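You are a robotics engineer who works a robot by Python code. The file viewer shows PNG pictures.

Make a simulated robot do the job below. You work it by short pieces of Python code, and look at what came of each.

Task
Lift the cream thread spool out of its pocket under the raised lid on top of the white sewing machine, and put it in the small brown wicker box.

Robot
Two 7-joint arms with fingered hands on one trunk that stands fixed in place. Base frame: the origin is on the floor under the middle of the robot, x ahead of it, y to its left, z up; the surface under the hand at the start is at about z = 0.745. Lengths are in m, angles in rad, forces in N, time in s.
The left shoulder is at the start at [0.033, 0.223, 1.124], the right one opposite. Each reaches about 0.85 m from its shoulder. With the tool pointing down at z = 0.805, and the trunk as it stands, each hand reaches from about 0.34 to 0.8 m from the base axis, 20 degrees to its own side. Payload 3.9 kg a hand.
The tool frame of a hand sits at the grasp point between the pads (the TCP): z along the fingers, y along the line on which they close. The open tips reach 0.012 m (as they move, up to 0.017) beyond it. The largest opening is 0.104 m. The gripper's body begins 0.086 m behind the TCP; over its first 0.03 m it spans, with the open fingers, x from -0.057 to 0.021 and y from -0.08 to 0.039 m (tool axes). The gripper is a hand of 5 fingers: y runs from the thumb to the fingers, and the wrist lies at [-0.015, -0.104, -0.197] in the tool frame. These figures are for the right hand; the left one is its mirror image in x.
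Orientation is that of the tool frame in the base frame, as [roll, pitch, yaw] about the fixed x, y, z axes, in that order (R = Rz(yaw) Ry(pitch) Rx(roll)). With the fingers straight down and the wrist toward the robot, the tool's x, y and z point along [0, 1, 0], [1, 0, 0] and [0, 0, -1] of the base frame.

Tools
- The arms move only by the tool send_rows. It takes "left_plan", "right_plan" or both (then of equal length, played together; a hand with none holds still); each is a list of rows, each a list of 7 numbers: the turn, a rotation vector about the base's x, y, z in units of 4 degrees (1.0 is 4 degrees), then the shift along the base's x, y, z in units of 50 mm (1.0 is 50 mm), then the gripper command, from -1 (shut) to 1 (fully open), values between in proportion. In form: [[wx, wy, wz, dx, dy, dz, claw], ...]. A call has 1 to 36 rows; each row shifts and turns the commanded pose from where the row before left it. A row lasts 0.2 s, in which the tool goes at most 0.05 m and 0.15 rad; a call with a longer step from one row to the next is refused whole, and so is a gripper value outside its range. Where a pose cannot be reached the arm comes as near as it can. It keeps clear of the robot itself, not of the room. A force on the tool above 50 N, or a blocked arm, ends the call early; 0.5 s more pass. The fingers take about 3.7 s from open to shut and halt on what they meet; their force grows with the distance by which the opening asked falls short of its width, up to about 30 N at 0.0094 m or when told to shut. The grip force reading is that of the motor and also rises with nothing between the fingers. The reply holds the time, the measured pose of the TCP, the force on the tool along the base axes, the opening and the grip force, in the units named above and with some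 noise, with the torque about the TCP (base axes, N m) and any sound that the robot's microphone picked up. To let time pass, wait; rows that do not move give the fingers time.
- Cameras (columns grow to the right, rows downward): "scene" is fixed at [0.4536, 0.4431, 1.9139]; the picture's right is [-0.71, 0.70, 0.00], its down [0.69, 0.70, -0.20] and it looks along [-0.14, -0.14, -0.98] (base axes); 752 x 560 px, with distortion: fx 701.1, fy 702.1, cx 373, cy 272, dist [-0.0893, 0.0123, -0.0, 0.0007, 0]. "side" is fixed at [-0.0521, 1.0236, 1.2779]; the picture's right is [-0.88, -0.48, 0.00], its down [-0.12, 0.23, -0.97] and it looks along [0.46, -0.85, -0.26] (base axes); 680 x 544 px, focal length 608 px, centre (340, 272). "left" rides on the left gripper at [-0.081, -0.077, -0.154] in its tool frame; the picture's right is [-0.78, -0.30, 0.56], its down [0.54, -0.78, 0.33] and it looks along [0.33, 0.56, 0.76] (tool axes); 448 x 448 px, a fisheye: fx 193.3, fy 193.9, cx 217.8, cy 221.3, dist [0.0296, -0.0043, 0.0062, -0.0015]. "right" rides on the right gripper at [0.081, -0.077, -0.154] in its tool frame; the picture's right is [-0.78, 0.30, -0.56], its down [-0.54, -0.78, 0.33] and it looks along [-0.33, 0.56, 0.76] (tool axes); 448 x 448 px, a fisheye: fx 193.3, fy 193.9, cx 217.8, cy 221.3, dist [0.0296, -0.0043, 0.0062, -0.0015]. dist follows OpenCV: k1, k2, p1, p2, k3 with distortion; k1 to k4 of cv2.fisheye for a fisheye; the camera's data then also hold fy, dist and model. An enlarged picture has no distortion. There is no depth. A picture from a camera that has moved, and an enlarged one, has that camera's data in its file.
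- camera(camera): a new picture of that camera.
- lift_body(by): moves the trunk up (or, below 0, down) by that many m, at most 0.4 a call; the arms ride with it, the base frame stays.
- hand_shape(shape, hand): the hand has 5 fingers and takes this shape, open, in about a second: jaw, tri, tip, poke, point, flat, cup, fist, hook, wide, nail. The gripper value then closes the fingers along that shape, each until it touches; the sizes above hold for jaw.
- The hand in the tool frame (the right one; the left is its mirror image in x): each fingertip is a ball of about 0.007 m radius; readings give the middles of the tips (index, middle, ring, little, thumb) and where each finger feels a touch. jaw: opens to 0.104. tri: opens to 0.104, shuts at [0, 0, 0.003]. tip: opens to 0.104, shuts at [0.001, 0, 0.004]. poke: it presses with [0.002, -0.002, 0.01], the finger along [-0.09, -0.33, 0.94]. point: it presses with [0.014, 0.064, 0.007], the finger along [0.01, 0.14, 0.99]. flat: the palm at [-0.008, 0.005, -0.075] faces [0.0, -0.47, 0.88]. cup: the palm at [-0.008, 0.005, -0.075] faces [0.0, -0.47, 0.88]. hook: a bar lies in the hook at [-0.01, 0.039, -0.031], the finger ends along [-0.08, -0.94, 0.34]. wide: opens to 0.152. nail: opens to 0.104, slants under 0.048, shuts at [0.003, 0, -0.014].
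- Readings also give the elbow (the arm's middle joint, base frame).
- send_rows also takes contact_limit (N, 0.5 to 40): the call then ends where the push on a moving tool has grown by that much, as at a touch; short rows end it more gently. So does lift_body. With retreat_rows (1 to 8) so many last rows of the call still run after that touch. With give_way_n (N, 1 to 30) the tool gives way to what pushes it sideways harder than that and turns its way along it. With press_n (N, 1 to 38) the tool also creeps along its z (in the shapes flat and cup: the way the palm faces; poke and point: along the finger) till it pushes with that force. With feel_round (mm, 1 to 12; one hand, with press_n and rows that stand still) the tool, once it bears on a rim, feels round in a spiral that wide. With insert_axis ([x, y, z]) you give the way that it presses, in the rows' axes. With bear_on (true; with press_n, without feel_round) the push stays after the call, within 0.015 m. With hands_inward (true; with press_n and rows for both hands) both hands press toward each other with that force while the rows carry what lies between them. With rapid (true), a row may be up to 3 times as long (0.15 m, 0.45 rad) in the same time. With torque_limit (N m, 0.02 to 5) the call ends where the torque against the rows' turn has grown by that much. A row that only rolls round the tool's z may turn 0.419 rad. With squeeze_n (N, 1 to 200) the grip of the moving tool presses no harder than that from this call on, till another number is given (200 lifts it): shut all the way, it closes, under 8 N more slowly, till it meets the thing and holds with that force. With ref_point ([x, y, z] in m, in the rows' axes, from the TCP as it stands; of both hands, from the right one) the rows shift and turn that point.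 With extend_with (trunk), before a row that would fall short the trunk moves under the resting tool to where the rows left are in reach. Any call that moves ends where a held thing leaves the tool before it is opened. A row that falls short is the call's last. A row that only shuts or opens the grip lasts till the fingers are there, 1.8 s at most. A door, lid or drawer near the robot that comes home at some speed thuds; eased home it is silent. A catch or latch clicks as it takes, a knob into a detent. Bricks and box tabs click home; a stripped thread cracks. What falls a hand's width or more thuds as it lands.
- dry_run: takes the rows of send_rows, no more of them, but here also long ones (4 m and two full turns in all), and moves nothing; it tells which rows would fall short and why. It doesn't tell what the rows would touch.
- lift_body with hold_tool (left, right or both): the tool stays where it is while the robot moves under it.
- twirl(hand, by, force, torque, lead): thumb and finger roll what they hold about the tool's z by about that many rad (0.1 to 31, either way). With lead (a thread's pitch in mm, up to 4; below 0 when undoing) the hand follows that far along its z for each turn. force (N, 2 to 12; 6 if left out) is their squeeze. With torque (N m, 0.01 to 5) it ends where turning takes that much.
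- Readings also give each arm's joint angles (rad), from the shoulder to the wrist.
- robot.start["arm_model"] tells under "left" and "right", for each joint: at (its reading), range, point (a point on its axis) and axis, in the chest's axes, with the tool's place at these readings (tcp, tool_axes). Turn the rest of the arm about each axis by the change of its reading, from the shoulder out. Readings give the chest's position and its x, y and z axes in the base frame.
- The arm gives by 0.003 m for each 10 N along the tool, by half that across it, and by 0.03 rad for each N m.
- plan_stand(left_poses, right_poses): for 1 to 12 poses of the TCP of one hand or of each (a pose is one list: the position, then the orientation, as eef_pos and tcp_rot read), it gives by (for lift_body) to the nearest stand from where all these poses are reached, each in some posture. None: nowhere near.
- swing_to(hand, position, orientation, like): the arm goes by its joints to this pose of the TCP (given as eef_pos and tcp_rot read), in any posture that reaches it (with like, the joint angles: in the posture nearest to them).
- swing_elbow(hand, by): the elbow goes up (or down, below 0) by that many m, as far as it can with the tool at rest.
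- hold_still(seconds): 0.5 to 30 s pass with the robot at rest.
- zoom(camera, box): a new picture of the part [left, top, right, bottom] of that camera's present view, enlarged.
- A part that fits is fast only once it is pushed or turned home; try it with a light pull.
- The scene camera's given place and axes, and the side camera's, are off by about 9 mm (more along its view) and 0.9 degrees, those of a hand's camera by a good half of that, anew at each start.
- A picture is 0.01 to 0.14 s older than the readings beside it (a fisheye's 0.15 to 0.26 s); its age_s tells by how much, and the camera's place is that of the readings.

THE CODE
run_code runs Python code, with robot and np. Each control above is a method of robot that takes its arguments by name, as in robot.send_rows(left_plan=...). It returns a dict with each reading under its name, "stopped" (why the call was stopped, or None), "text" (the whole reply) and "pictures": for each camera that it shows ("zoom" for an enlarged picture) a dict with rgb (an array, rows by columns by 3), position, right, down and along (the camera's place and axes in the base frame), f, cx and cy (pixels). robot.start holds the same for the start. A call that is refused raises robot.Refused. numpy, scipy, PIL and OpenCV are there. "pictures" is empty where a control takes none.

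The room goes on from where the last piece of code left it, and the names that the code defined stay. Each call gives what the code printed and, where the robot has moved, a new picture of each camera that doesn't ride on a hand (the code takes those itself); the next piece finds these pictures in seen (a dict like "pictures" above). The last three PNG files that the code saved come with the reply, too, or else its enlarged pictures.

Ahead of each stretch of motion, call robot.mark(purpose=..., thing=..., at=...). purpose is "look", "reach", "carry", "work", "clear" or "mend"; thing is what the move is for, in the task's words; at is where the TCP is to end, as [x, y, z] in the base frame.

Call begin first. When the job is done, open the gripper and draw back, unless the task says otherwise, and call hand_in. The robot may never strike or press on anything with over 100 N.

Request:
begin()

```text
The code runs in /workdir/runs/start0.
time: 0.0
left_eef_pos: [0.2388, 0.3649, 1.2977]
left_tcp_rot: [3.141, 0.001, 1.573]
left_contact_force: [0.5, -0.5, 0.8]
left_torque: [-0.03, -0.01, 0.01]
left_width: 0.1034
left_grasp_force: 0.0
left_shape: jaw
left_fingertips: [[-0.0063, 0.0575, 0.0029], [0.011, 0.0588, 0.0037], [0.0286, 0.0598, 0.0001], [0.0432, 0.0566, -0.0193], [0.0, -0.0586, 0.0016]]
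left_joint angles: [0.67, 2.15, 0.41, 1.833, 2.222, -1.702, 0.447]
left_elbow: [-0.0557, 0.4927, 1.2884]
right_eef_pos: [0.4347, 0.0187, 1.2212]
right_tcp_rot: [3.14, 0.0, 1.571]
right_contact_force: [0.7, 0.2, 0.9]
right_torque: [0.02, 0.0, -0.02]
right_width: 0.1032
right_grasp_force: 0.0
right_shape: jaw
right_fingertips: [[0.0064, 0.0578, 0.0026], [-0.0112, 0.0589, 0.004], [-0.0283, 0.0587, -0.0004], [-0.0431, 0.0568, -0.0191], [-0.0004, -0.0585, 0.0023]]
right_joint angles: [2.278, 0.241, -1.37, 1.569, -1.59, 1.765, -1.819]
right_elbow: [0.2929, -0.2812, 1.3159]
trunk travel left (down, up): [-0.242, 0.149]
chest position: [-0.0063, 0.0012, 1.1256]
chest axes: [[0.9967, -0.0001, -0.0812], [0.0, 1.0, -0.0017], [0.0812, 0.0017, 0.9967]]
at 0 s; pictures: scene, side
```

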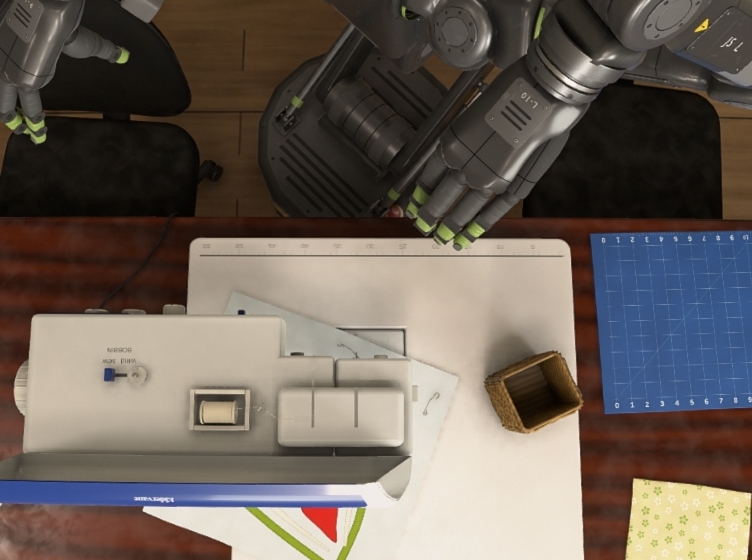

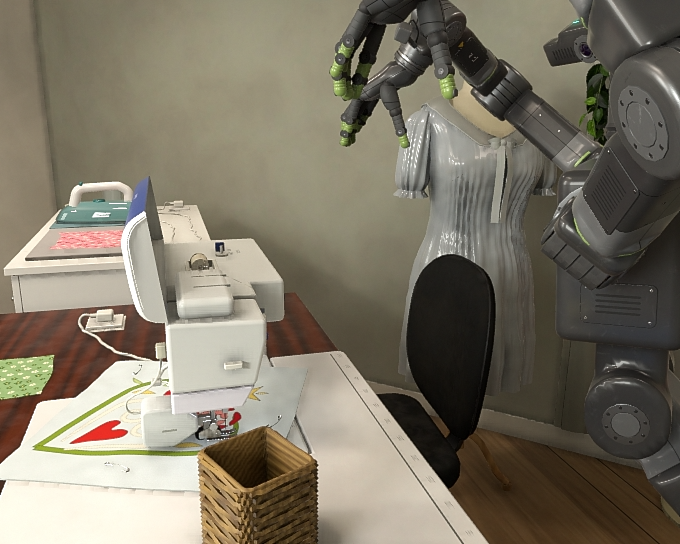

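```python
from PIL import Image
print(robot.start.keys())
for k,v in robot.start['pictures'].items():
    print(k,{a:b for a,b in v.items() if a!='rgb'})
z1=robot.zoom(camera='scene',box=[170,360,290,460])
z2=robot.zoom(camera='side',box=[150,220,270,320])
z3=robot.zoom(camera='scene',box=[470,330,600,450])
for i,z in enumerate([z1,z2,z3]):
    p=z['pictures']['zoom']
    print({a:b for a,b in p.items() if a!='rgb'},p['rgb'].shape)
    Image.fromarray(p['rgb']).save(f'z{i}.png')
print(robot.start['arm_model'])
```

```text
dict_keys(['stopped', 'text', 'time', 'left_eef_pos', 'left_tcp_rot', 'left_contact_force', 'left_torque', 'left_width', 'left_grasp_force', 'left_shape', 'left_fingertips', 'left_joint angles', 'left_elbow', 'right_eef_pos', 'right_tcp_rot', 'right_contact_force', 'right_torque', 'right_width', 'right_grasp_force', 'right_shape', 'right_fingertips', 'right_joint angles', 'right_elbow', 'trunk travel left (down, up)', 'chest position', 'chest axes', 'pictures', 'arm_model'])
scene {'position': array([0.4536, 0.4431, 1.9139]), 'right': array([-0.7138,  0.7004,  0.    ]), 'down': array([ 0.6869,  0.7001, -0.1951]), 'along': array([-0.1367, -0.1393, -0.9808]), 'f': 701.1, 'cx': 373.0, 'cy': 272.0, 'fy': 702.1, 'dist': array([-0.0893,  0.0123, -0.    ,  0.0007,  0.    ]), 'model': 'radial', 'age_s': 0.025}
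right {'position': array([0.3584, 0.0994, 1.3747]), 'right': array([ 0.2968, -0.7756,  0.557 ]), 'down': array([-0.7758, -0.536 , -0.333 ]), 'along': array([ 0.5569, -0.3332, -0.7609]), 'f': 193.3, 'cx': 217.8, 'cy': 221.3, 'fy': 193.9, 'dist': array([ 0.0296, -0.0043,  0.0062, -0.0015]), 'model': 'fisheye', 'age_s': 0.228}
left {'position': array([0.1628, 0.2848, 1.451 ]), 'right': array([-0.2966, -0.7777, -0.5542]), 'down': array([-0.7777,  0.5335, -0.3324]), 'along': array([ 0.5542,  0.3324, -0.7632]), 'f': 193.3, 'cx': 217.8, 'cy': 221.3, 'fy': 193.9, 'dist': array([ 0.0296, -0.0043,  0.0062, -0.0015]), 'model': 'fisheye', 'age_s': 0.16}
side {'position': array([-0.0521,  1.0236,  1.2779]), 'right': array([-0.8774, -0.4798,  0.    ]), 'down': array([-0.1242,  0.2272, -0.9659]), 'along': array([ 0.4634, -0.8475, -0.2589]), 'f': 608.4, 'cx': 340.0, 'cy': 272.0, 'age_s': 0.031}
{'position': array([0.4536, 0.4431, 1.9139]), 'right': array([-0.7138,  0.7004,  0.    ]), 'down': array([ 0.6869,  0.7001, -0.1951]), 'along': array([-0.1367, -0.1393, -0.9808]), 'f': 3839.9, 'cx': 1168.1, 'cy': -482.7, 'age_s': 0.025} (561, 752, 3)
{'position': array([-0.0521,  1.0236,  1.2779]), 'right': array([-0.8774, -0.4798,  0.    ]), 'down': array([-0.1242,  0.2272, -0.9659]), 'along': array([ 0.4634, -0.8475, -0.2589]), 'f': 3309.9, 'cx': 1047.2, 'cy': 282.9, 'age_s': 0.031} (544, 680, 3)
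{'position': array([0.4536, 0.4431, 1.9139]), 'right': array([-0.7138,  0.7004,  0.    ]), 'down': array([ 0.6869,  0.7001, -0.1951]), 'along': array([-0.1367, -0.1393, -0.9808]), 'f': 3214.2, 'cx': -374.7, 'cy': -266.4, 'age_s': 0.025} (561, 752, 3)
{'left': {'at': [0.6709, 2.1499, 0.41033, 1.83329, 2.22111, -1.701, 0.44733], 'range': [[-1.15192, 2.96706], [-0.40143, 2.56563], [-2.56563, 2.56563], [0.03491, 2.51327], [-2.86234, 2.86234], [-2.00713, 2.00713], [-3.00197, 3.00197]], 'point': [[0.0402, 0.1516, 0.0009], [0.0402, 0.2211, 0.001], [0.0067, 0.3033, 0.0433], [-0.0611, 0.4907, 0.1585], [-0.0087, 0.4641, 0.238], [0.1109, 0.3759, 0.3801], [0.1475, 0.376, 0.3391]], 'axis': [[0.0001, -1.0, -0.0017], [0.7834, -0.0009, 0.6216], [0.3403, -0.8362, -0.4301], [0.7895, 0.5026, -0.3524], [-0.5817, 0.4292, -0.691], [-0.322, -0.9016, -0.2889], [-0.6652, -0.0017, 0.7467]], 'slides': [False, False, False, False, False, False, False], 'tcp': [0.2312, 0.3613, 0.1921], 'tool_axes': [[-0.0011, 1.0, 0.0013], [0.9966, 0.001, 0.0819], [0.0819, 0.0014, -0.9966]]}, 'right': {'at': [2.27835, 0.24103, -1.37078, 1.56818, -1.59034, 1.76523, -1.81776], 'range': [[-1.15192, 2.96706], [-0.40143, 2.56563], [-2.56563, 2.56563], [0.03491, 2.51327], [-2.86234, 2.86234], [-2.00713, 2.00713], [-3.00197, 3.00197]], 'point': [[0.0402, -0.1555, 0.0004], [0.0402, -0.225, 0.0002], [0.1128, -0.2485, 0.0622], [0.283, -0.2845, 0.2129], [0.3026, -0.1973, 0.2552], [0.313, -0.0019, 0.3182], [0.3496, -0.0017, 0.2771]], 'axis': [[0.0001, -1.0, -0.0017], [0.6499, 0.0014, -0.76], [0.7381, -0.2397, 0.6307], [-0.6729, -0.1943, 0.7137], [0.0504, 0.9506, 0.3063], [-0.7247, 0.2459, -0.6437], [0.6645, 0.0023, -0.7473]], 'slides': [False, False, False, False, False, False, False], 'tcp': [0.4331, 0.0137, 0.1301], 'tool_axes':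 [[-0.0005, 1.0, 0.0026], [0.9967, 0.0003, 0.0809], [0.0809, 0.0027, -0.9967]]}}
at 0 s; pictures: z0.png, z1.png, z2.png
```

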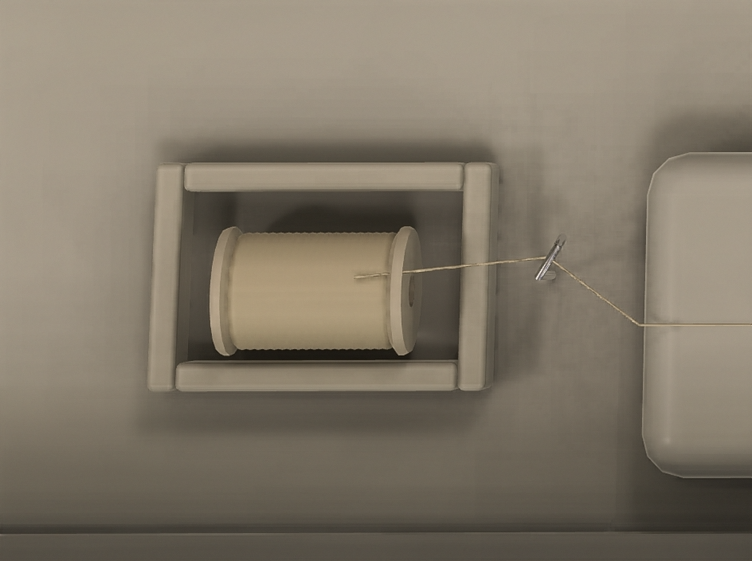

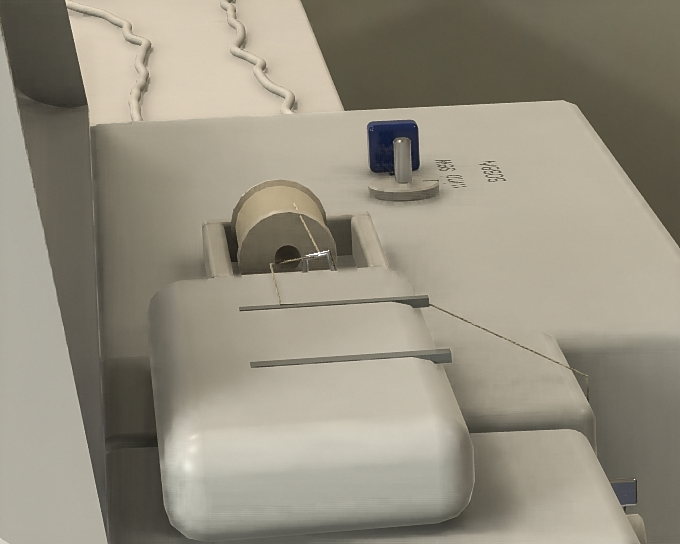

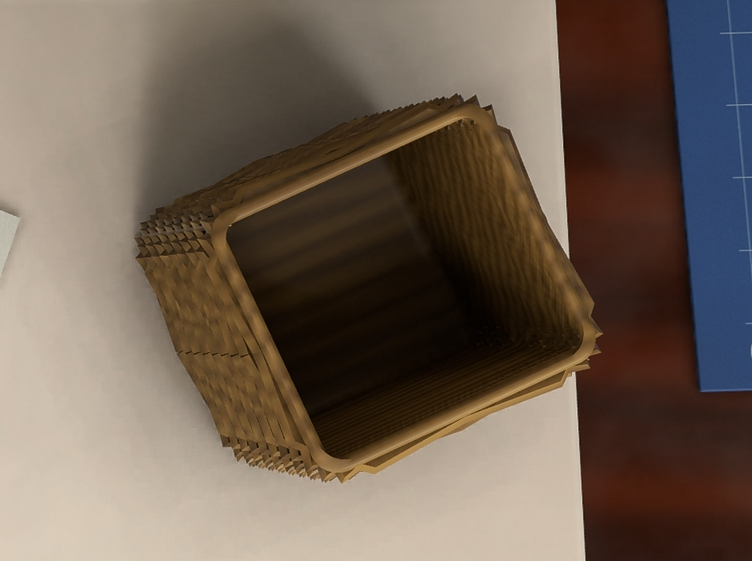

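```python
import cv2
from scipy.spatial.transform import Rotation as Rot
np.set_printoptions(precision=4,suppress=True)
def ray(p,u,v):
    fx=p['f'];fy=p.get('fy',fx)
    K=np.array([[fx,0,p['cx']],[0,fy,p['cy']],[0,0,1]])
    m=p.get('model')
    pt=np.array([[[u,v]]],float)
    if m=='fisheye': xy=cv2.fisheye.undistortPoints(pt,K,np.array(p['dist']))[0,0]
    elif m=='radial': xy=cv2.undistortPoints(pt,K,np.array(p['dist']))[0,0]
    else: xy=[(u-p['cx'])/fx,(v-p['cy'])/fy]
    d=xy[0]*np.array(p['right'])+xy[1]*np.array(p['down'])+np.array(p['along'])
    return np.array(p['position']),d/np.linalg.norm(d)
def proj(p,X):
    X=np.atleast_2d(X)-p['position']
    C=X@np.array([p['right'],p['down'],p['along']]).T
    fx=p['f'];fy=p.get('fy',fx)
    K=np.array([[fx,0,p['cx']],[0,fy,p['cy']],[0,0,1]])
    m=p.get('model')
    if m=='fisheye': return cv2.fisheye.projectPoints(C[None],np.zeros(3),np.zeros(3),K,np.array(p['dist']))[0][0]
    if m=='radial': return cv2.projectPoints(C,np.zeros(3),np.zeros(3),K,np.array(p['dist']))[0][:,0]
    return np.c_[fx*C[:,0]/C[:,2]+p['cx'],fy*C[:,1]/C[:,2]+p['cy']]
def tri(*rs):
    A=np.zeros((3,3));b=np.zeros(3)
    for o,d in rs:
        M=np.eye(3)-np.outer(d,d);A+=M;b+=M@o
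    X=np.linalg.solve(A,b)
    return X,[float(np.linalg.norm(np.cross(X-o,d)).round(4)) for o,d in rs]
def atz(r,z):
    o,d=r;return o+d*(z-o[2])/d[2]
Z1,Z2,Z3=[z['pictures']['zoom'] for z in (z1,z2,z3)]
print('hole',tri(ray(Z1,412,291),ray(Z2,287,258)))
print('thread start',tri(ray(Z1,356,277),ray(Z2,295,203)))
print('guide',tri(ray(Z1,551,258),ray(Z2,318,253)))
print('frame far back corner',tri(ray(Z1,149,389),ray(Z2,203,221)))
print('frame far front corner',tri(ray(Z1,159,164),ray(Z2,368,213)))
z4=robot.zoom(camera='side',box=[180,410,340,544]);Z4=z4['pictures']['zoom']
Image.fromarray(Z4['rgb']).save('a.png')
L=robot.camera(camera='left')['pictures']['left'];Rr=robot.camera(camera='right')['pictures']['right']
Image.fromarray(np.hstack([L['rgb'],Rr['rgb']])).resize((1792,896)).save('b.png')
z5=robot.zoom(camera='side',box=[90,160,330,352]);Z5=z5['pictures']['zoom']
Image.fromarray(Z5['rgb']).save('c.png')
```

```text
hole (array([0.5755, 0.3267, 1.0406]), [0.0002, 0.0002])
thread start (array([0.5801, 0.3174, 1.0542]), [0.0002, 0.0002])
guide (array([0.5478, 0.3443, 1.0496]), [0.0006, 0.0006])
frame far back corner (array([0.6314, 0.301 , 1.0393]), [0.0003, 0.0003])
frame far front corner (array([0.5975, 0.2656, 1.0381]), [0.0, 0.0])
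at 0 s; pictures: a.png, b.png, c.png
```

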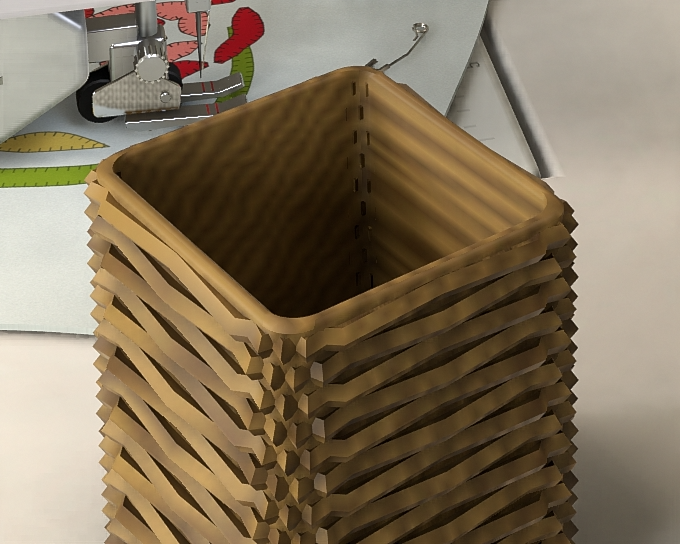

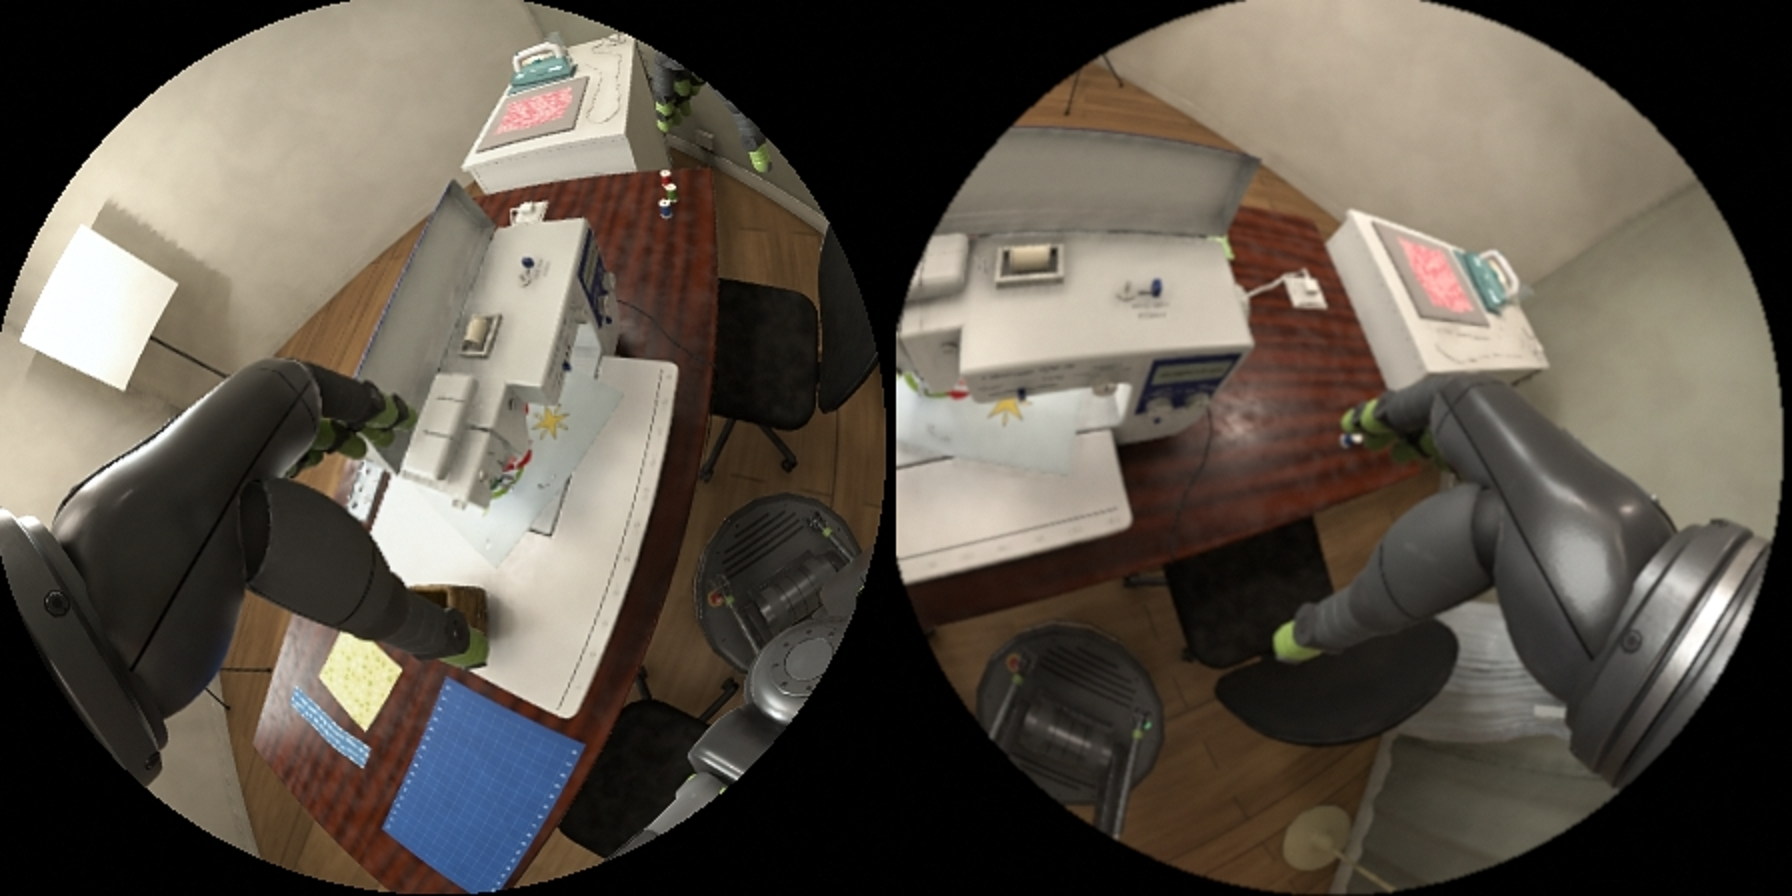

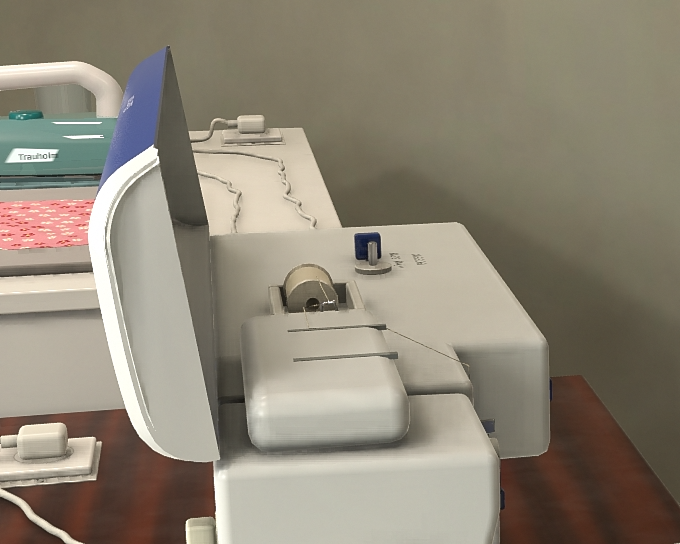

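```python
ZL=robot.zoom(camera='left',box=[210,135,274,199])['pictures']['zoom']
ZR=robot.zoom(camera='right',box=[32,98,100,166])['pictures']['zoom']
print(ZL['rgb'].shape,ZR['rgb'].shape)
for p in (ZL,ZR): print({a:b for a,b in p.items() if a!='rgb'})
Image.fromarray(ZL['rgb']).resize((896,896),Image.BICUBIC).save('a.png')
Image.fromarray(ZR['rgb']).resize((896,896),Image.BICUBIC).save('b.png')
P=np.array([[0.5755, 0.3267, 1.0406],[0.6314, 0.301 , 1.0393],[0.5975, 0.2656, 1.0381],atz(ray(Z1,497,164),1.039),atz(ray(Z1,488,389),1.039)])
print(P)
print(proj(ZL,P)*2);print(proj(ZR,P)*2)
for a,b in [((213,222),(362,67)),((480,106),(563,205)),((592,352),(283,326)),((330,470),(98,168))]:
    print(tri(ray(Z3,*a),ray(Z4,*b)))
```

```text
(448, 448, 3) (448, 448, 3)
{'position': array([0.1628, 0.2848, 1.451 ]), 'right': array([-0.2966, -0.7777, -0.5542]), 'down': array([-0.7777,  0.5335, -0.3324]), 'along': array([ 0.5542,  0.3324, -0.7632]), 'f': 1204.1, 'cx': 58.2, 'cy': 587.0, 'age_s': 0.16}
{'position': array([0.3584, 0.0994, 1.3747]), 'right': array([ 0.2968, -0.7756,  0.557 ]), 'down': array([-0.7758, -0.536 , -0.333 ]), 'along': array([ 0.5569, -0.3332, -0.7609]), 'f': 461.2, 'cx': 774.9, 'cy': 556.7, 'age_s': 0.228}
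[[0.5755 0.3267 1.0406]
 [0.6314 0.301  1.0393]
 [0.5975 0.2656 1.0381]
 [0.5431 0.319  1.039 ]
 [0.5779 0.354  1.039 ]]
[[430.2849 471.3509]
 [434.7482 263.8422]
 [619.5005 249.2761]
 [515.5576 542.9776]
 [334.5473 541.7868]]
[[631.809  561.8897]
 [838.735  548.7769]
 [871.8013 664.5175]
 [571.3851 630.6804]
 [544.1668 499.3198]]
(array([0.3011, 0.5372, 0.9447]), [0.0046, 0.0046])
(array([0.2192, 0.5693, 0.9456]), [0.0046, 0.0046])
(array([0.2486, 0.6416, 0.9462]), [0.0043, 0.0043])
(array([0.3285, 0.611 , 0.9456]), [0.0043, 0.0043])
at 0 s; pictures: a.png, b.png
```

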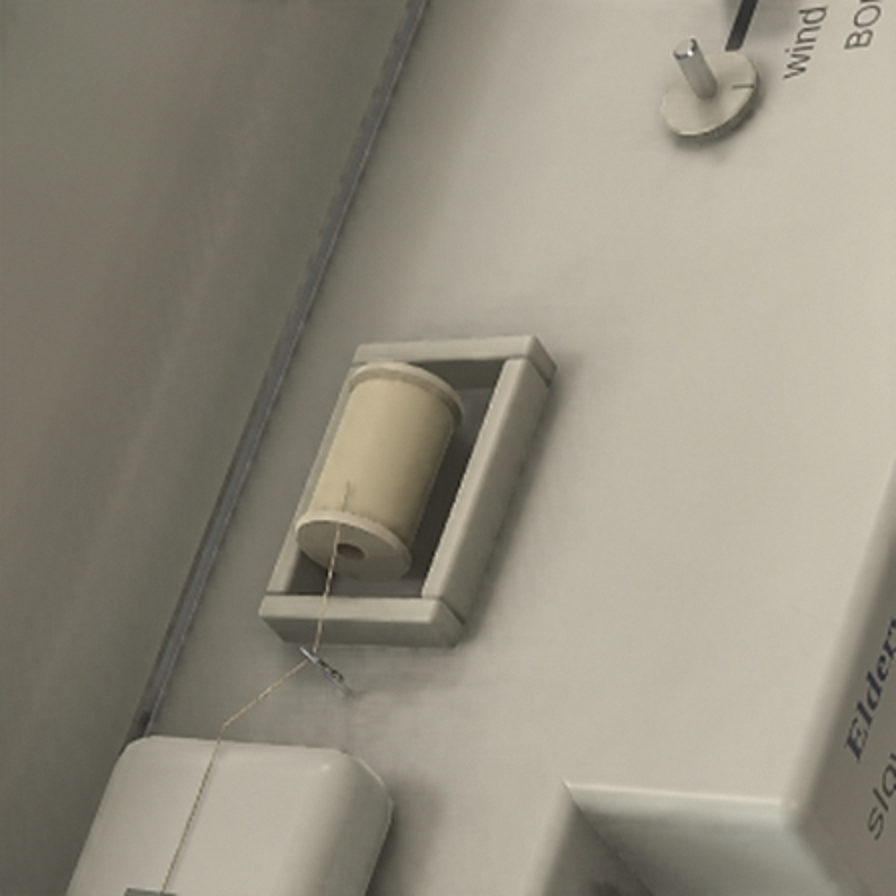

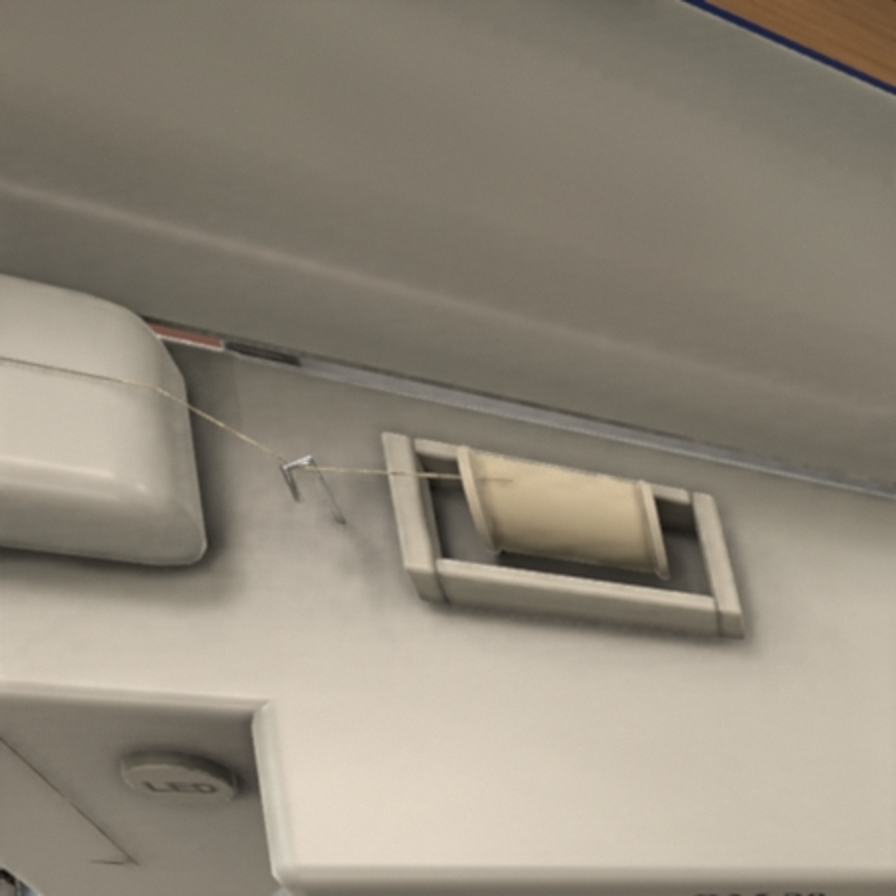

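```python
st=robot.start
def Rm(r): return Rot.from_euler('xyz',r).as_matrix()
def tips(s,h): return np.array(s[h+'_eef_pos'])+np.array(s[h+'_fingertips'])@Rm(s[h+'_tcp_rot']).T
from PIL import ImageDraw
def mark(p,X,sc=1,r=0.007):
    im=Image.fromarray(p['rgb']);im=im.resize((int(im.width*sc),int(im.height*sc)),Image.BICUBIC);d=ImageDraw.Draw(im)
    for x,q in zip(np.atleast_2d(X),proj(p,X)):
        q=q*sc;rr=sc*p['f']*r/np.dot(x-p['position'],p['along'])
        if rr>0: d.ellipse([q[0]-rr,q[1]-rr,q[0]+rr,q[1]+rr],outline='red')
    return im
TL,TR=tips(st,'left'),tips(st,'right')
S1=robot.zoom(camera='scene',box=[370,170,500,267])['pictures']['zoom']
S2=robot.zoom(camera='scene',box=[0,40,150,152])['pictures']['zoom']
S3=robot.zoom(camera='side',box=[320,45,470,165])['pictures']['zoom']
mark(S1,TL).save('a.png');mark(S2,TR).save('b.png');mark(S3,np.r_[TL,TR],1.5).save('c.png')
print(proj(S1,TL),proj(S2,TR),proj(S3,np.r_[TL,TR])*1.5,sep='\n')
```

```text
[[ 352.5367  297.1046]
 [ 424.4122  379.386 ]
 [ 502.7019  455.8071]
 [ 601.8781  479.1665]
 [ 883.2419 -164.4395]]
[[379.1854 543.6944]
 [328.2559 496.6406]
 [271.9704 437.505 ]
 [197.166  352.7687]
 [750.9421 188.5298]]
[[212.4616 333.8676]
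 [158.8753 336.842 ]
 [103.7911 312.4646]
 [ 77.2561 185.5497]
 [838.5418 316.8954]
 [140.6563 662.2454]
 [167.9643 664.364 ]
 [197.9394 645.2094]
 [229.2087 574.3076]
 [549.6914 672.0572]]
at 0 s; pictures: a.png, b.png, c.png
```

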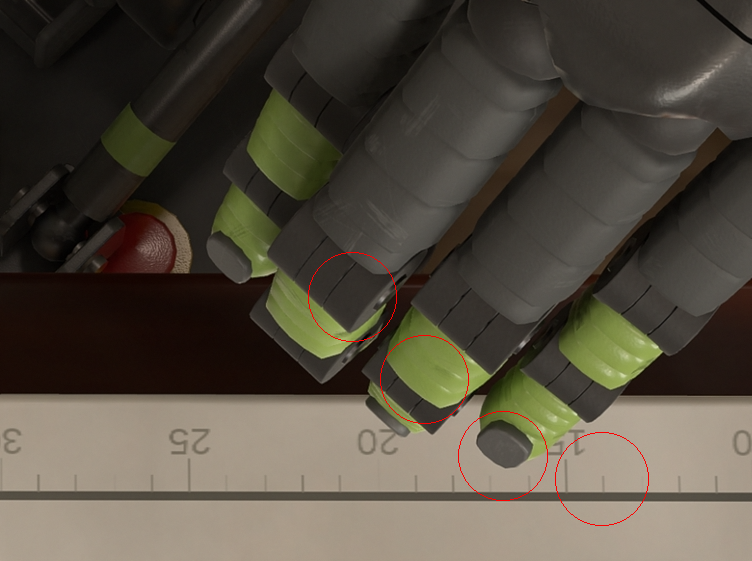

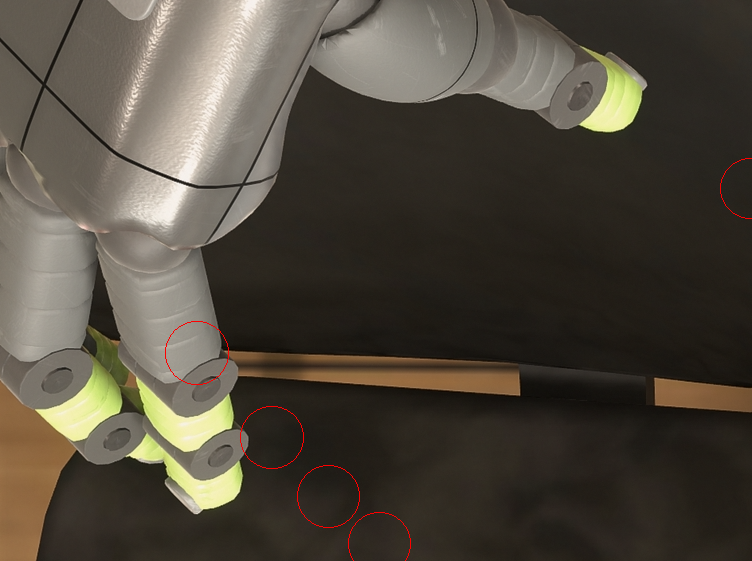

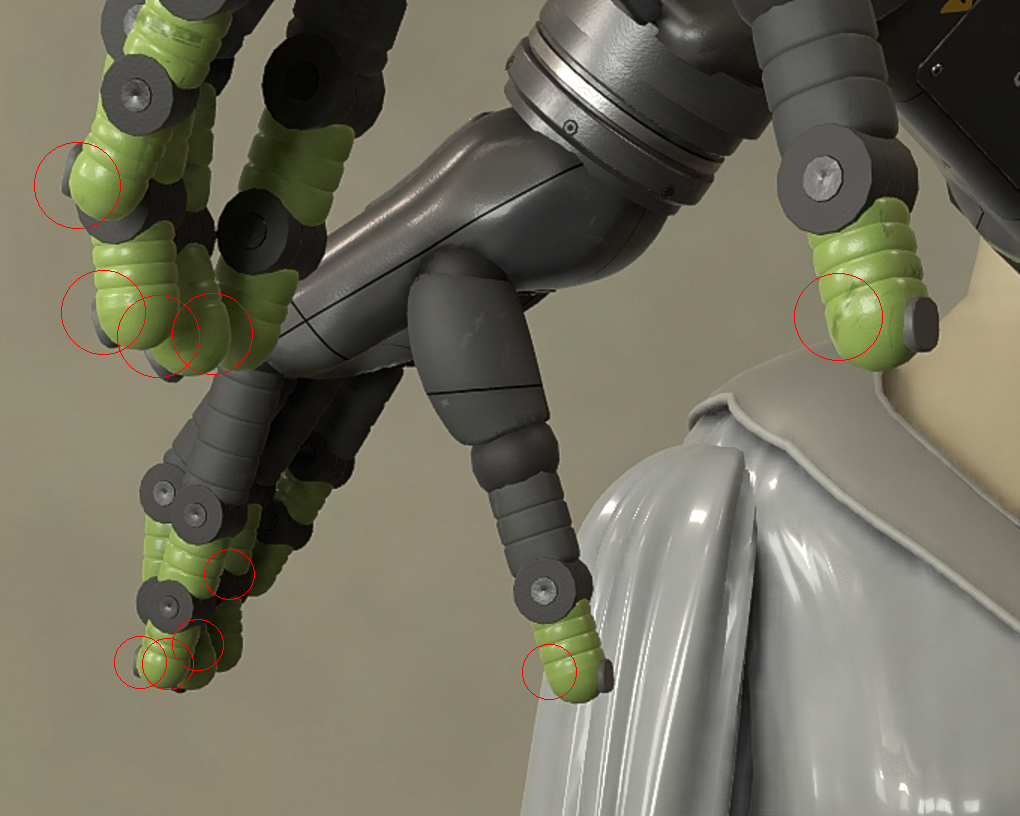

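```python
H1=robot.zoom(camera='left',box=[145,175,225,255])['pictures']['zoom']
H2=robot.zoom(camera='left',box=[190,280,270,360])['pictures']['zoom']
H3=robot.zoom(camera='left',box=[315,20,395,100])['pictures']['zoom']
H4=robot.zoom(camera='right',box=[210,175,290,255])['pictures']['zoom']
H5=robot.zoom(camera='right',box=[165,280,245,360])['pictures']['zoom']
def hs(*ims): return Image.fromarray(np.hstack([np.array(i) for i in ims]))
hs(mark(H1,TL,2),mark(H2,TL,2)).save('a.png')
mark(H3,TR,2).save('b.png')
hs(mark(H4,TR,2),mark(H5,TR,2)).save('c.png')
print(proj(H1,TL)*2,proj(H2,TL)*2,proj(H3,TR)*2,proj(H4,TR)*2,proj(H5,TR)*2,sep='\n')
```

```text
[[ 719.1928  403.2052]
 [ 600.9265  484.191 ]
 [ 461.8826  551.3321]
 [ 243.6055  589.4888]
 [1062.4457 1584.934 ]]
[[ 244.7422 -587.8419]
 [ 152.5086 -524.6827]
 [  44.071  -472.3207]
 [-126.159  -442.5631]
 [ 512.4384  333.7652]]
[[130.2164 581.7838]
 [169.0428 549.67  ]
 [212.9367 500.686 ]
 [266.6408 404.8005]
 [406.5112 608.127 ]]
[[ 182.7456  404.7173]
 [ 298.9299  490.3944]
 [ 437.1162  561.1139]
 [ 654.1414  593.156 ]
 [-160.5506 1590.8477]]
[[ 656.2541 -585.362 ]
 [ 746.6285 -518.7177]
 [ 854.1173 -463.7082]
 [1022.9312 -438.7842]
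 [ 389.2198  337.2742]]
at 0 s; pictures: a.png, b.png, c.png
```

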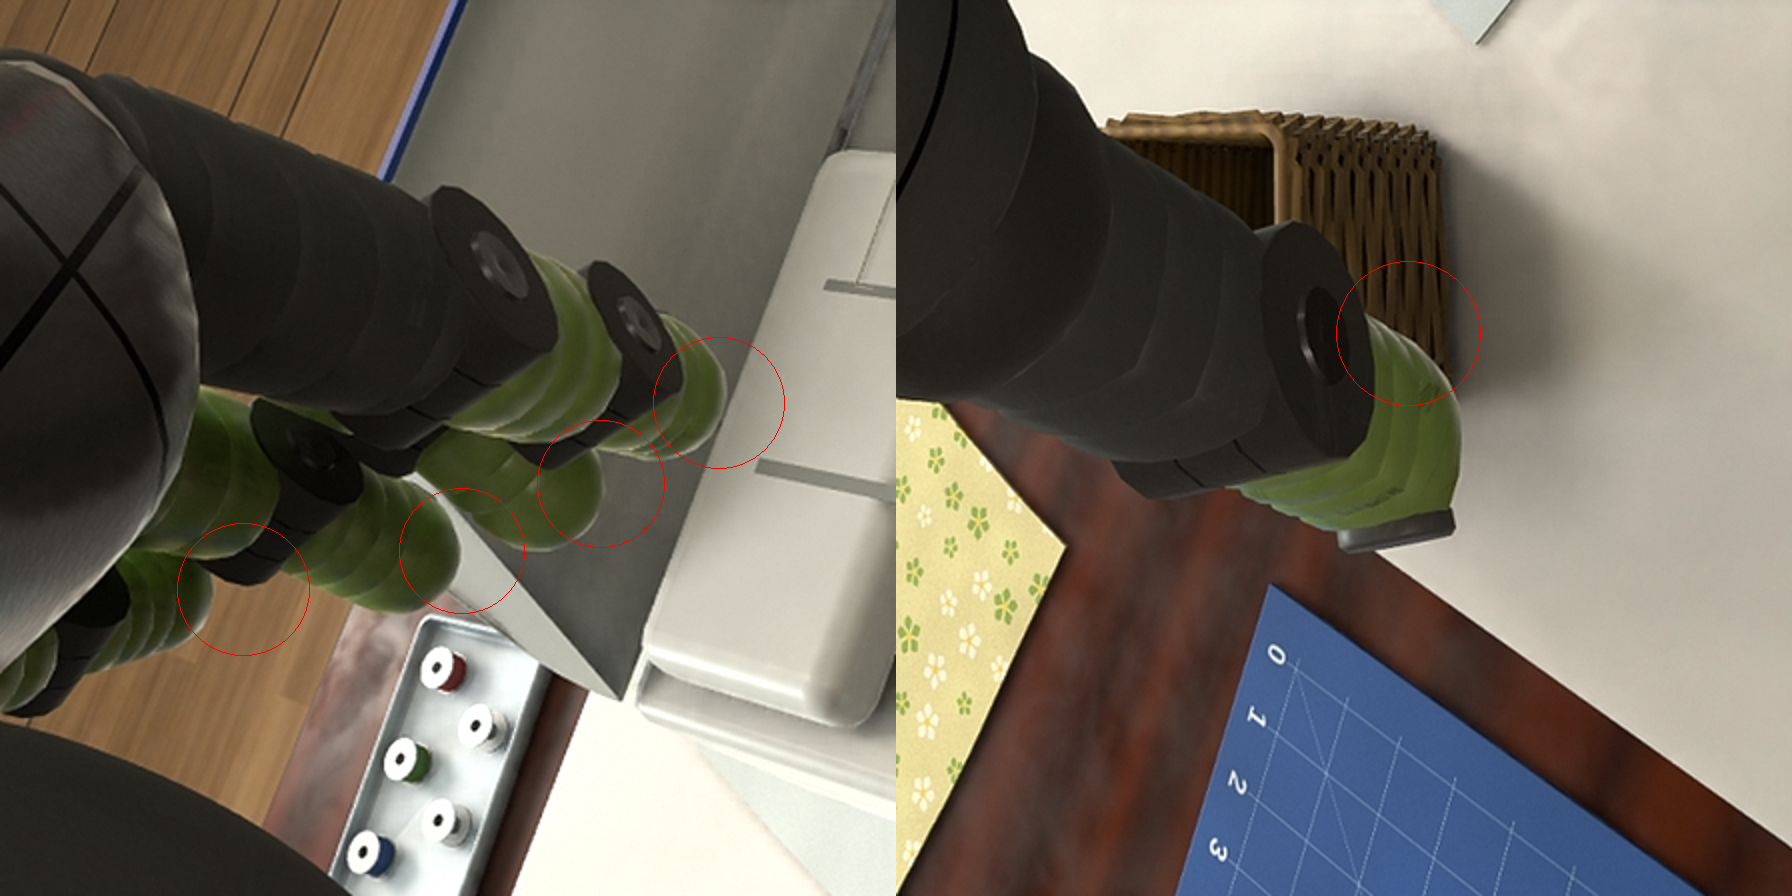

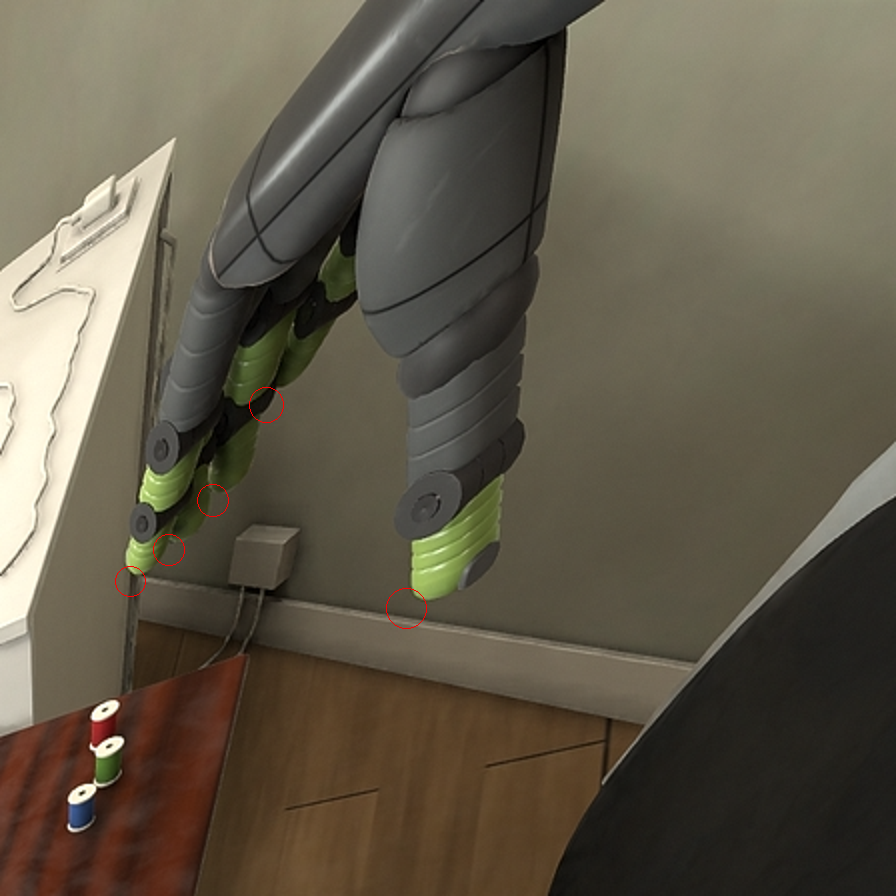

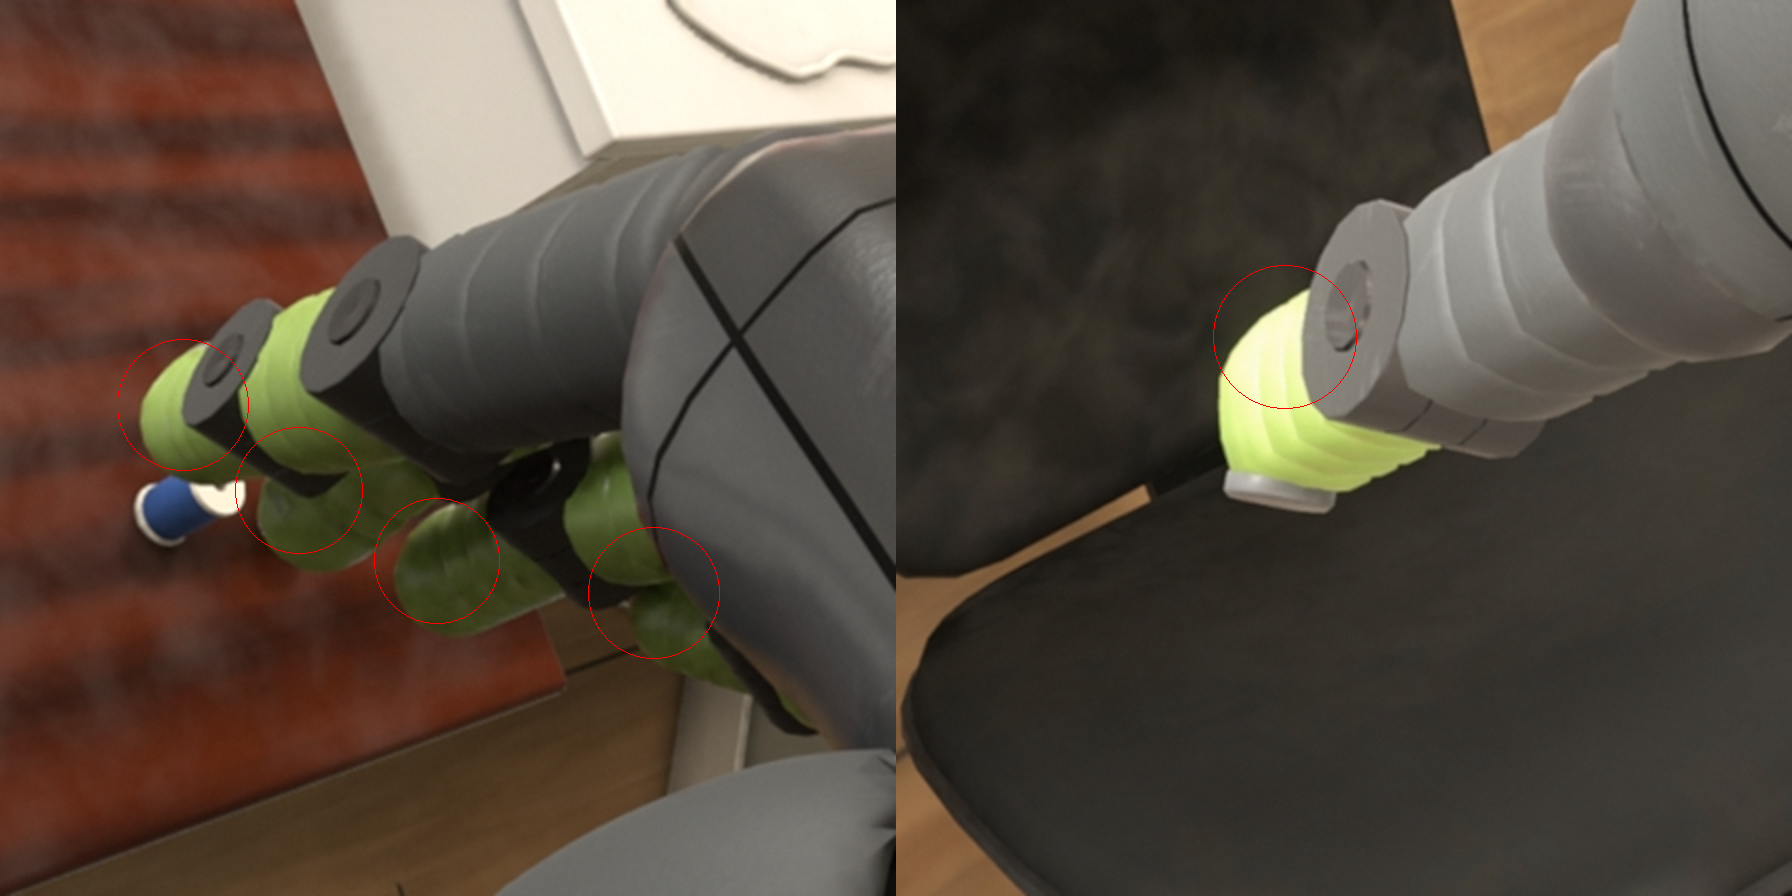

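```python
from scipy.optimize import least_squares
obs=[] # name, cam, pic, u,v, sigma px
def O(n,c,p,u,v,s=2,sc=1): obs.append((n,c,p,(u+.5)/sc-.5,(v+.5)/sc-.5,s/sc))
for n,a,b,c,d in [('A',(149,389),(203,221),(357,344),(712,493)),('B',(159,164),(368,213),(535,336),(740,612)),
 ('C',(491,163),None,(435,617),(405,569)),('D',(484,389),None,(259,614),(382,433)),('hole',(412,291),(287,258),(351,551),None),
 ('ts',(356,277),(295,203),(348,483),(513,480)),('tb',(641,324),(272,265),(224,726),(160,390)),('pin',None,(402,140),(686,46),None)]:
    if a:O(n,'scene',Z1,*a)
    if b:O(n,'side',Z2,*b)
    if c:O(n,'left',ZL,*c,2.5,2)
    if d:O(n,'right',ZR,*d,2.5,2)
for i,(a,b) in enumerate([((217,222),(362,70)),((478,108),(558,203)),((588,350),(283,324)),((332,466),(103,168))]):
    O(f'bx{i}','scene',Z3,*a,5);O(f'bx{i}','side',Z4,*b,6)
O('bx0','left',H2,379,130,5,2)
O('mat','scene',Z3,701,390);O('mat','left',H2,373,584,2.5,2)
O('cl','scene',Z3,19,217);O('cl','left',H2,583,45,2.5,2)
O('yc','scene',st['pictures']['scene'],633.5,478.5,1);O('yc','left',H2,170,546,2.5,2)
O('lidb','left',H1,621,700,3,2);O('lidb','side',Z5,220,460,2)
O('bsp','left',H3,82,793,3,2);O('bsp','right',H4,222,488,5,2)
# tips
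for n,u,v,s in [('L0',240,331,6),('L1',189,335,5),('L2',137,311,4),('L3',109,183,4),('L4',876,325,4),('R0',165,664,3),('R1',191,665,4),('R2',219,646,4),('R4',577,676,3)]: O(n,'side',S3,u,v,s,1.5)
O('L0','scene',S1,252,236,6);O('L3','scene',S1,520,420,6)
O('R4','scene',S2,610,98,5);O('R0','scene',S2,210,478,5)
for n,u,v in [('L0',662,396),('L1',540,489),('L2',398,551),('L3',152,588)]: O(n,'left',H1,u,v,7,2)
O('L4','left',H2,482,448,12,2)
O('R0','left',H3,141,559,3,2);O('R4','left',H3,436,575,5,2)
for n,u,v in [('R0',204,418),('R1',320,510),('R2',457,573),('R3',692,612)]: O(n,'right',H4,u,v,7,2)
O('R4','right',H5,403,405,12,2)
cams=['scene','side','left','right']
R0={h:Rm(st[h+'_tcp_rot']) for h in('left','right')}
def basis(p): return np.array([p['right'],p['down'],p['along']]).T
def corr(p,c6):
    B=basis(p);q=dict(p);B2=B@Rot.from_rotvec(c6[3:]).as_matrix()
    q['position']=np.array(p['position'])+B@c6[:3];q['right'],q['down'],q['along']=B2.T;return q
known={f'L{i}':(TL[i],R0['left'],1,i) for i in range(5)};known.update({f'R{i}':(TR[i],R0['right'],-1,i) for i in range(5)})
def BA(verbose=True):
    names=sorted({o[0] for o in obs if o[0] not in known})
    X0=[tri(*[ray(o[2],o[3],o[4]) for o in obs if o[0]==n])[0] for n in names]
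    kn=sorted({o[0] for o in obs if o[0] in known})
    def unpack(x):
        C={c:x[6*i:6*i+6] for i,c in enumerate(cams)};th=x[24:27]
        P=dict(zip(names,x[27:27+3*len(names)].reshape(-1,3)));E=x[27+3*len(names):].reshape(-1,3)
        for n,e in zip(kn,E):
            X,R,s,i=known[n];P[n]=X+e+(R@(th*[s,1,1]) if i==4 else 0)
        return C,th,P,E
    def res(x):
        C,th,P,E=unpack(x);r=[]
        for n,c,p,u,v,s in obs: r+=list((proj(corr(p,C[c]),P[n])[0]-[u,v])/s)
        for c in cams:
            k=1 if c in('scene','side') else .55
            r+=list(C[c]/(k*np.array([.008,.008,.014,.014,.014,.014])))
        r+=list(th/.003)+list(E.ravel()/.0007)
        return np.array(r)
    x0=np.r_[np.zeros(27),np.ravel(X0),np.zeros(3*len(kn))]
    s=least_squares(res,x0,x_scale=0.01,loss='soft_l1',f_scale=2)
    C,th,P,E=unpack(s.x);cov=np.linalg.inv(s.jac.T@s.jac);sd=np.sqrt(np.diag(cov))
    if verbose:
        for c in cams: print(c,C[c])
        print('th',th,'cost',s.cost)
        for i,n in enumerate(names): print(n,P[n],sd[27+3*i:30+3*i])
        r=res(s.x)
        for i,o in enumerate(obs):
            if np.abs(r[2*i:2*i+2]).max()>1.8: print('res',o[0],o[1],r[2*i:2*i+2])
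    return C,P
CC,PP=BA()
```

```text
scene [ 0.0013 -0.0022  0.0271 -0.0162  0.0235  0.0067]
side [-0.0016 -0.0006  0.0029  0.     -0.0016 -0.0108]
left [ 0.0041  0.0004  0.0123  0.0022  0.0038 -0.004 ]
right [-0.0026 -0.0017  0.0079 -0.0014  0.0054 -0.003 ]
th [ 0.0005 -0.0011  0.0001] cost 20.702800259915264
A [0.6134 0.3235 1.0444] [0.0015 0.001  0.0018]
B [0.5801 0.2901 1.0441] [0.0014 0.0009 0.0016]
C [0.5294 0.3398 1.0449] [0.0014 0.001  0.0017]
D [0.5632 0.3736 1.0439] [0.0015 0.0011 0.0018]
bsp [ 0.8345 -0.2048  0.7967] [0.0211 0.0147 0.023 ]
bx0 [0.2936 0.555  0.9547] [0.0021 0.0022 0.0025]
bx1 [0.216  0.5859 0.9569] [0.0022 0.0025 0.0026]
bx2 [0.244  0.6545 0.9561] [0.0023 0.0027 0.0027]
bx3 [0.3201 0.6247 0.9549] [0.0022 0.0025 0.0027]
cl [0.3181 0.5223 0.8382] [0.0024 0.0025 0.0045]
hole [0.5599 0.348  1.0457] [0.0015 0.001  0.0017]
lidb [0.4486 0.5313 1.0355] [0.0017 0.0017 0.002 ]
mat [0.1804 0.741  0.746 ] [0.0034 0.0046 0.0066]
pin [0.6167 0.2303 1.0501] [0.0016 0.0011 0.0016]
tb [0.5293 0.3881 1.0568] [0.0014 0.0011 0.0016]
ts [0.5644 0.339  1.0586] [0.0014 0.001  0.0016]
yc [0.2232 0.8459 0.7439] [0.0034 0.0058 0.0071]
res L4 left [-0.6019 -1.8201]
at 0 s; pictures: none, as the robot has not moved
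```

```python
def cp(p,c): return corr(p,CC[c])
Zb=robot.zoom(camera='scene',box=[475,345,595,435])['pictures']['zoom']
g=(255*(Zb['rgb']/255.)**0.45).astype(np.uint8)
Image.fromarray(g).resize((1504,1122),Image.BICUBIC).save('a.png')
ax=(PP['C']+PP['D']-PP['A']-PP['B']);ax[2]=0;ax/=np.linalg.norm(ax);nn=np.cross(ax,[0,0,1.]);print(ax,nn,np.degrees(np.arctan2(nn[1],nn[0])))
fc=(PP['C']+PP['D']+PP['A']+PP['B'])/4;print('frame c',fc,'hole rel',(PP['hole']-fc)@ax,(PP['hole']-fc)@nn)
def circ(c,r,a=None):
    a=ax if a is None else a
    n=np.cross(a,[0,0,1.]);n/=np.linalg.norm(n);m=np.cross(n,a)
    t=np.linspace(0,2*np.pi,60);return c+r*(np.outer(np.cos(t),n)+np.outer(np.sin(t),m))
def draw(p,polys,sc=1):
    im=Image.fromarray(p['rgb']);im=im.resize((int(im.width*sc),int(im.height*sc)),Image.BICUBIC);d=ImageDraw.Draw(im)
    for P in polys: d.line([tuple((q+.5)*sc-.5) for q in proj(p,np.array(P))],fill='red')
    return im
h=PP['hole'];Ls=0.040
pol=[circ(h,.014),circ(h-ax*Ls,.014)]
draw(cp(Z1,'scene'),pol,1.5).save('b.png')
hs(draw(cp(ZL,'left'),pol,2),draw(cp(ZR,'right'),pol,2)).save('c.png')
sc0=cp(st['pictures']['scene'],'scene');sd0=cp(st['pictures']['side'],'side')
X,e=tri(ray(sc0,365,483),ray(cp(Z5,'side'),157,149));print('lid top',X,e,(X-h)@nn,(PP['lidb']-h)@nn)
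```

```text
[-0.7111  0.7031  0.    ] [ 0.7031  0.7111 -0.    ] 45.32598147995724
frame c [0.5715 0.3318 1.0443] hole rel 0.019652131455698683 0.0033710744091285778
lid top [0.5011 0.5034 1.1559] [0.0, 0.0] 0.06918054591260978 0.05216941192464822
at 0 s; pictures: a.png, b.png, c.png
```

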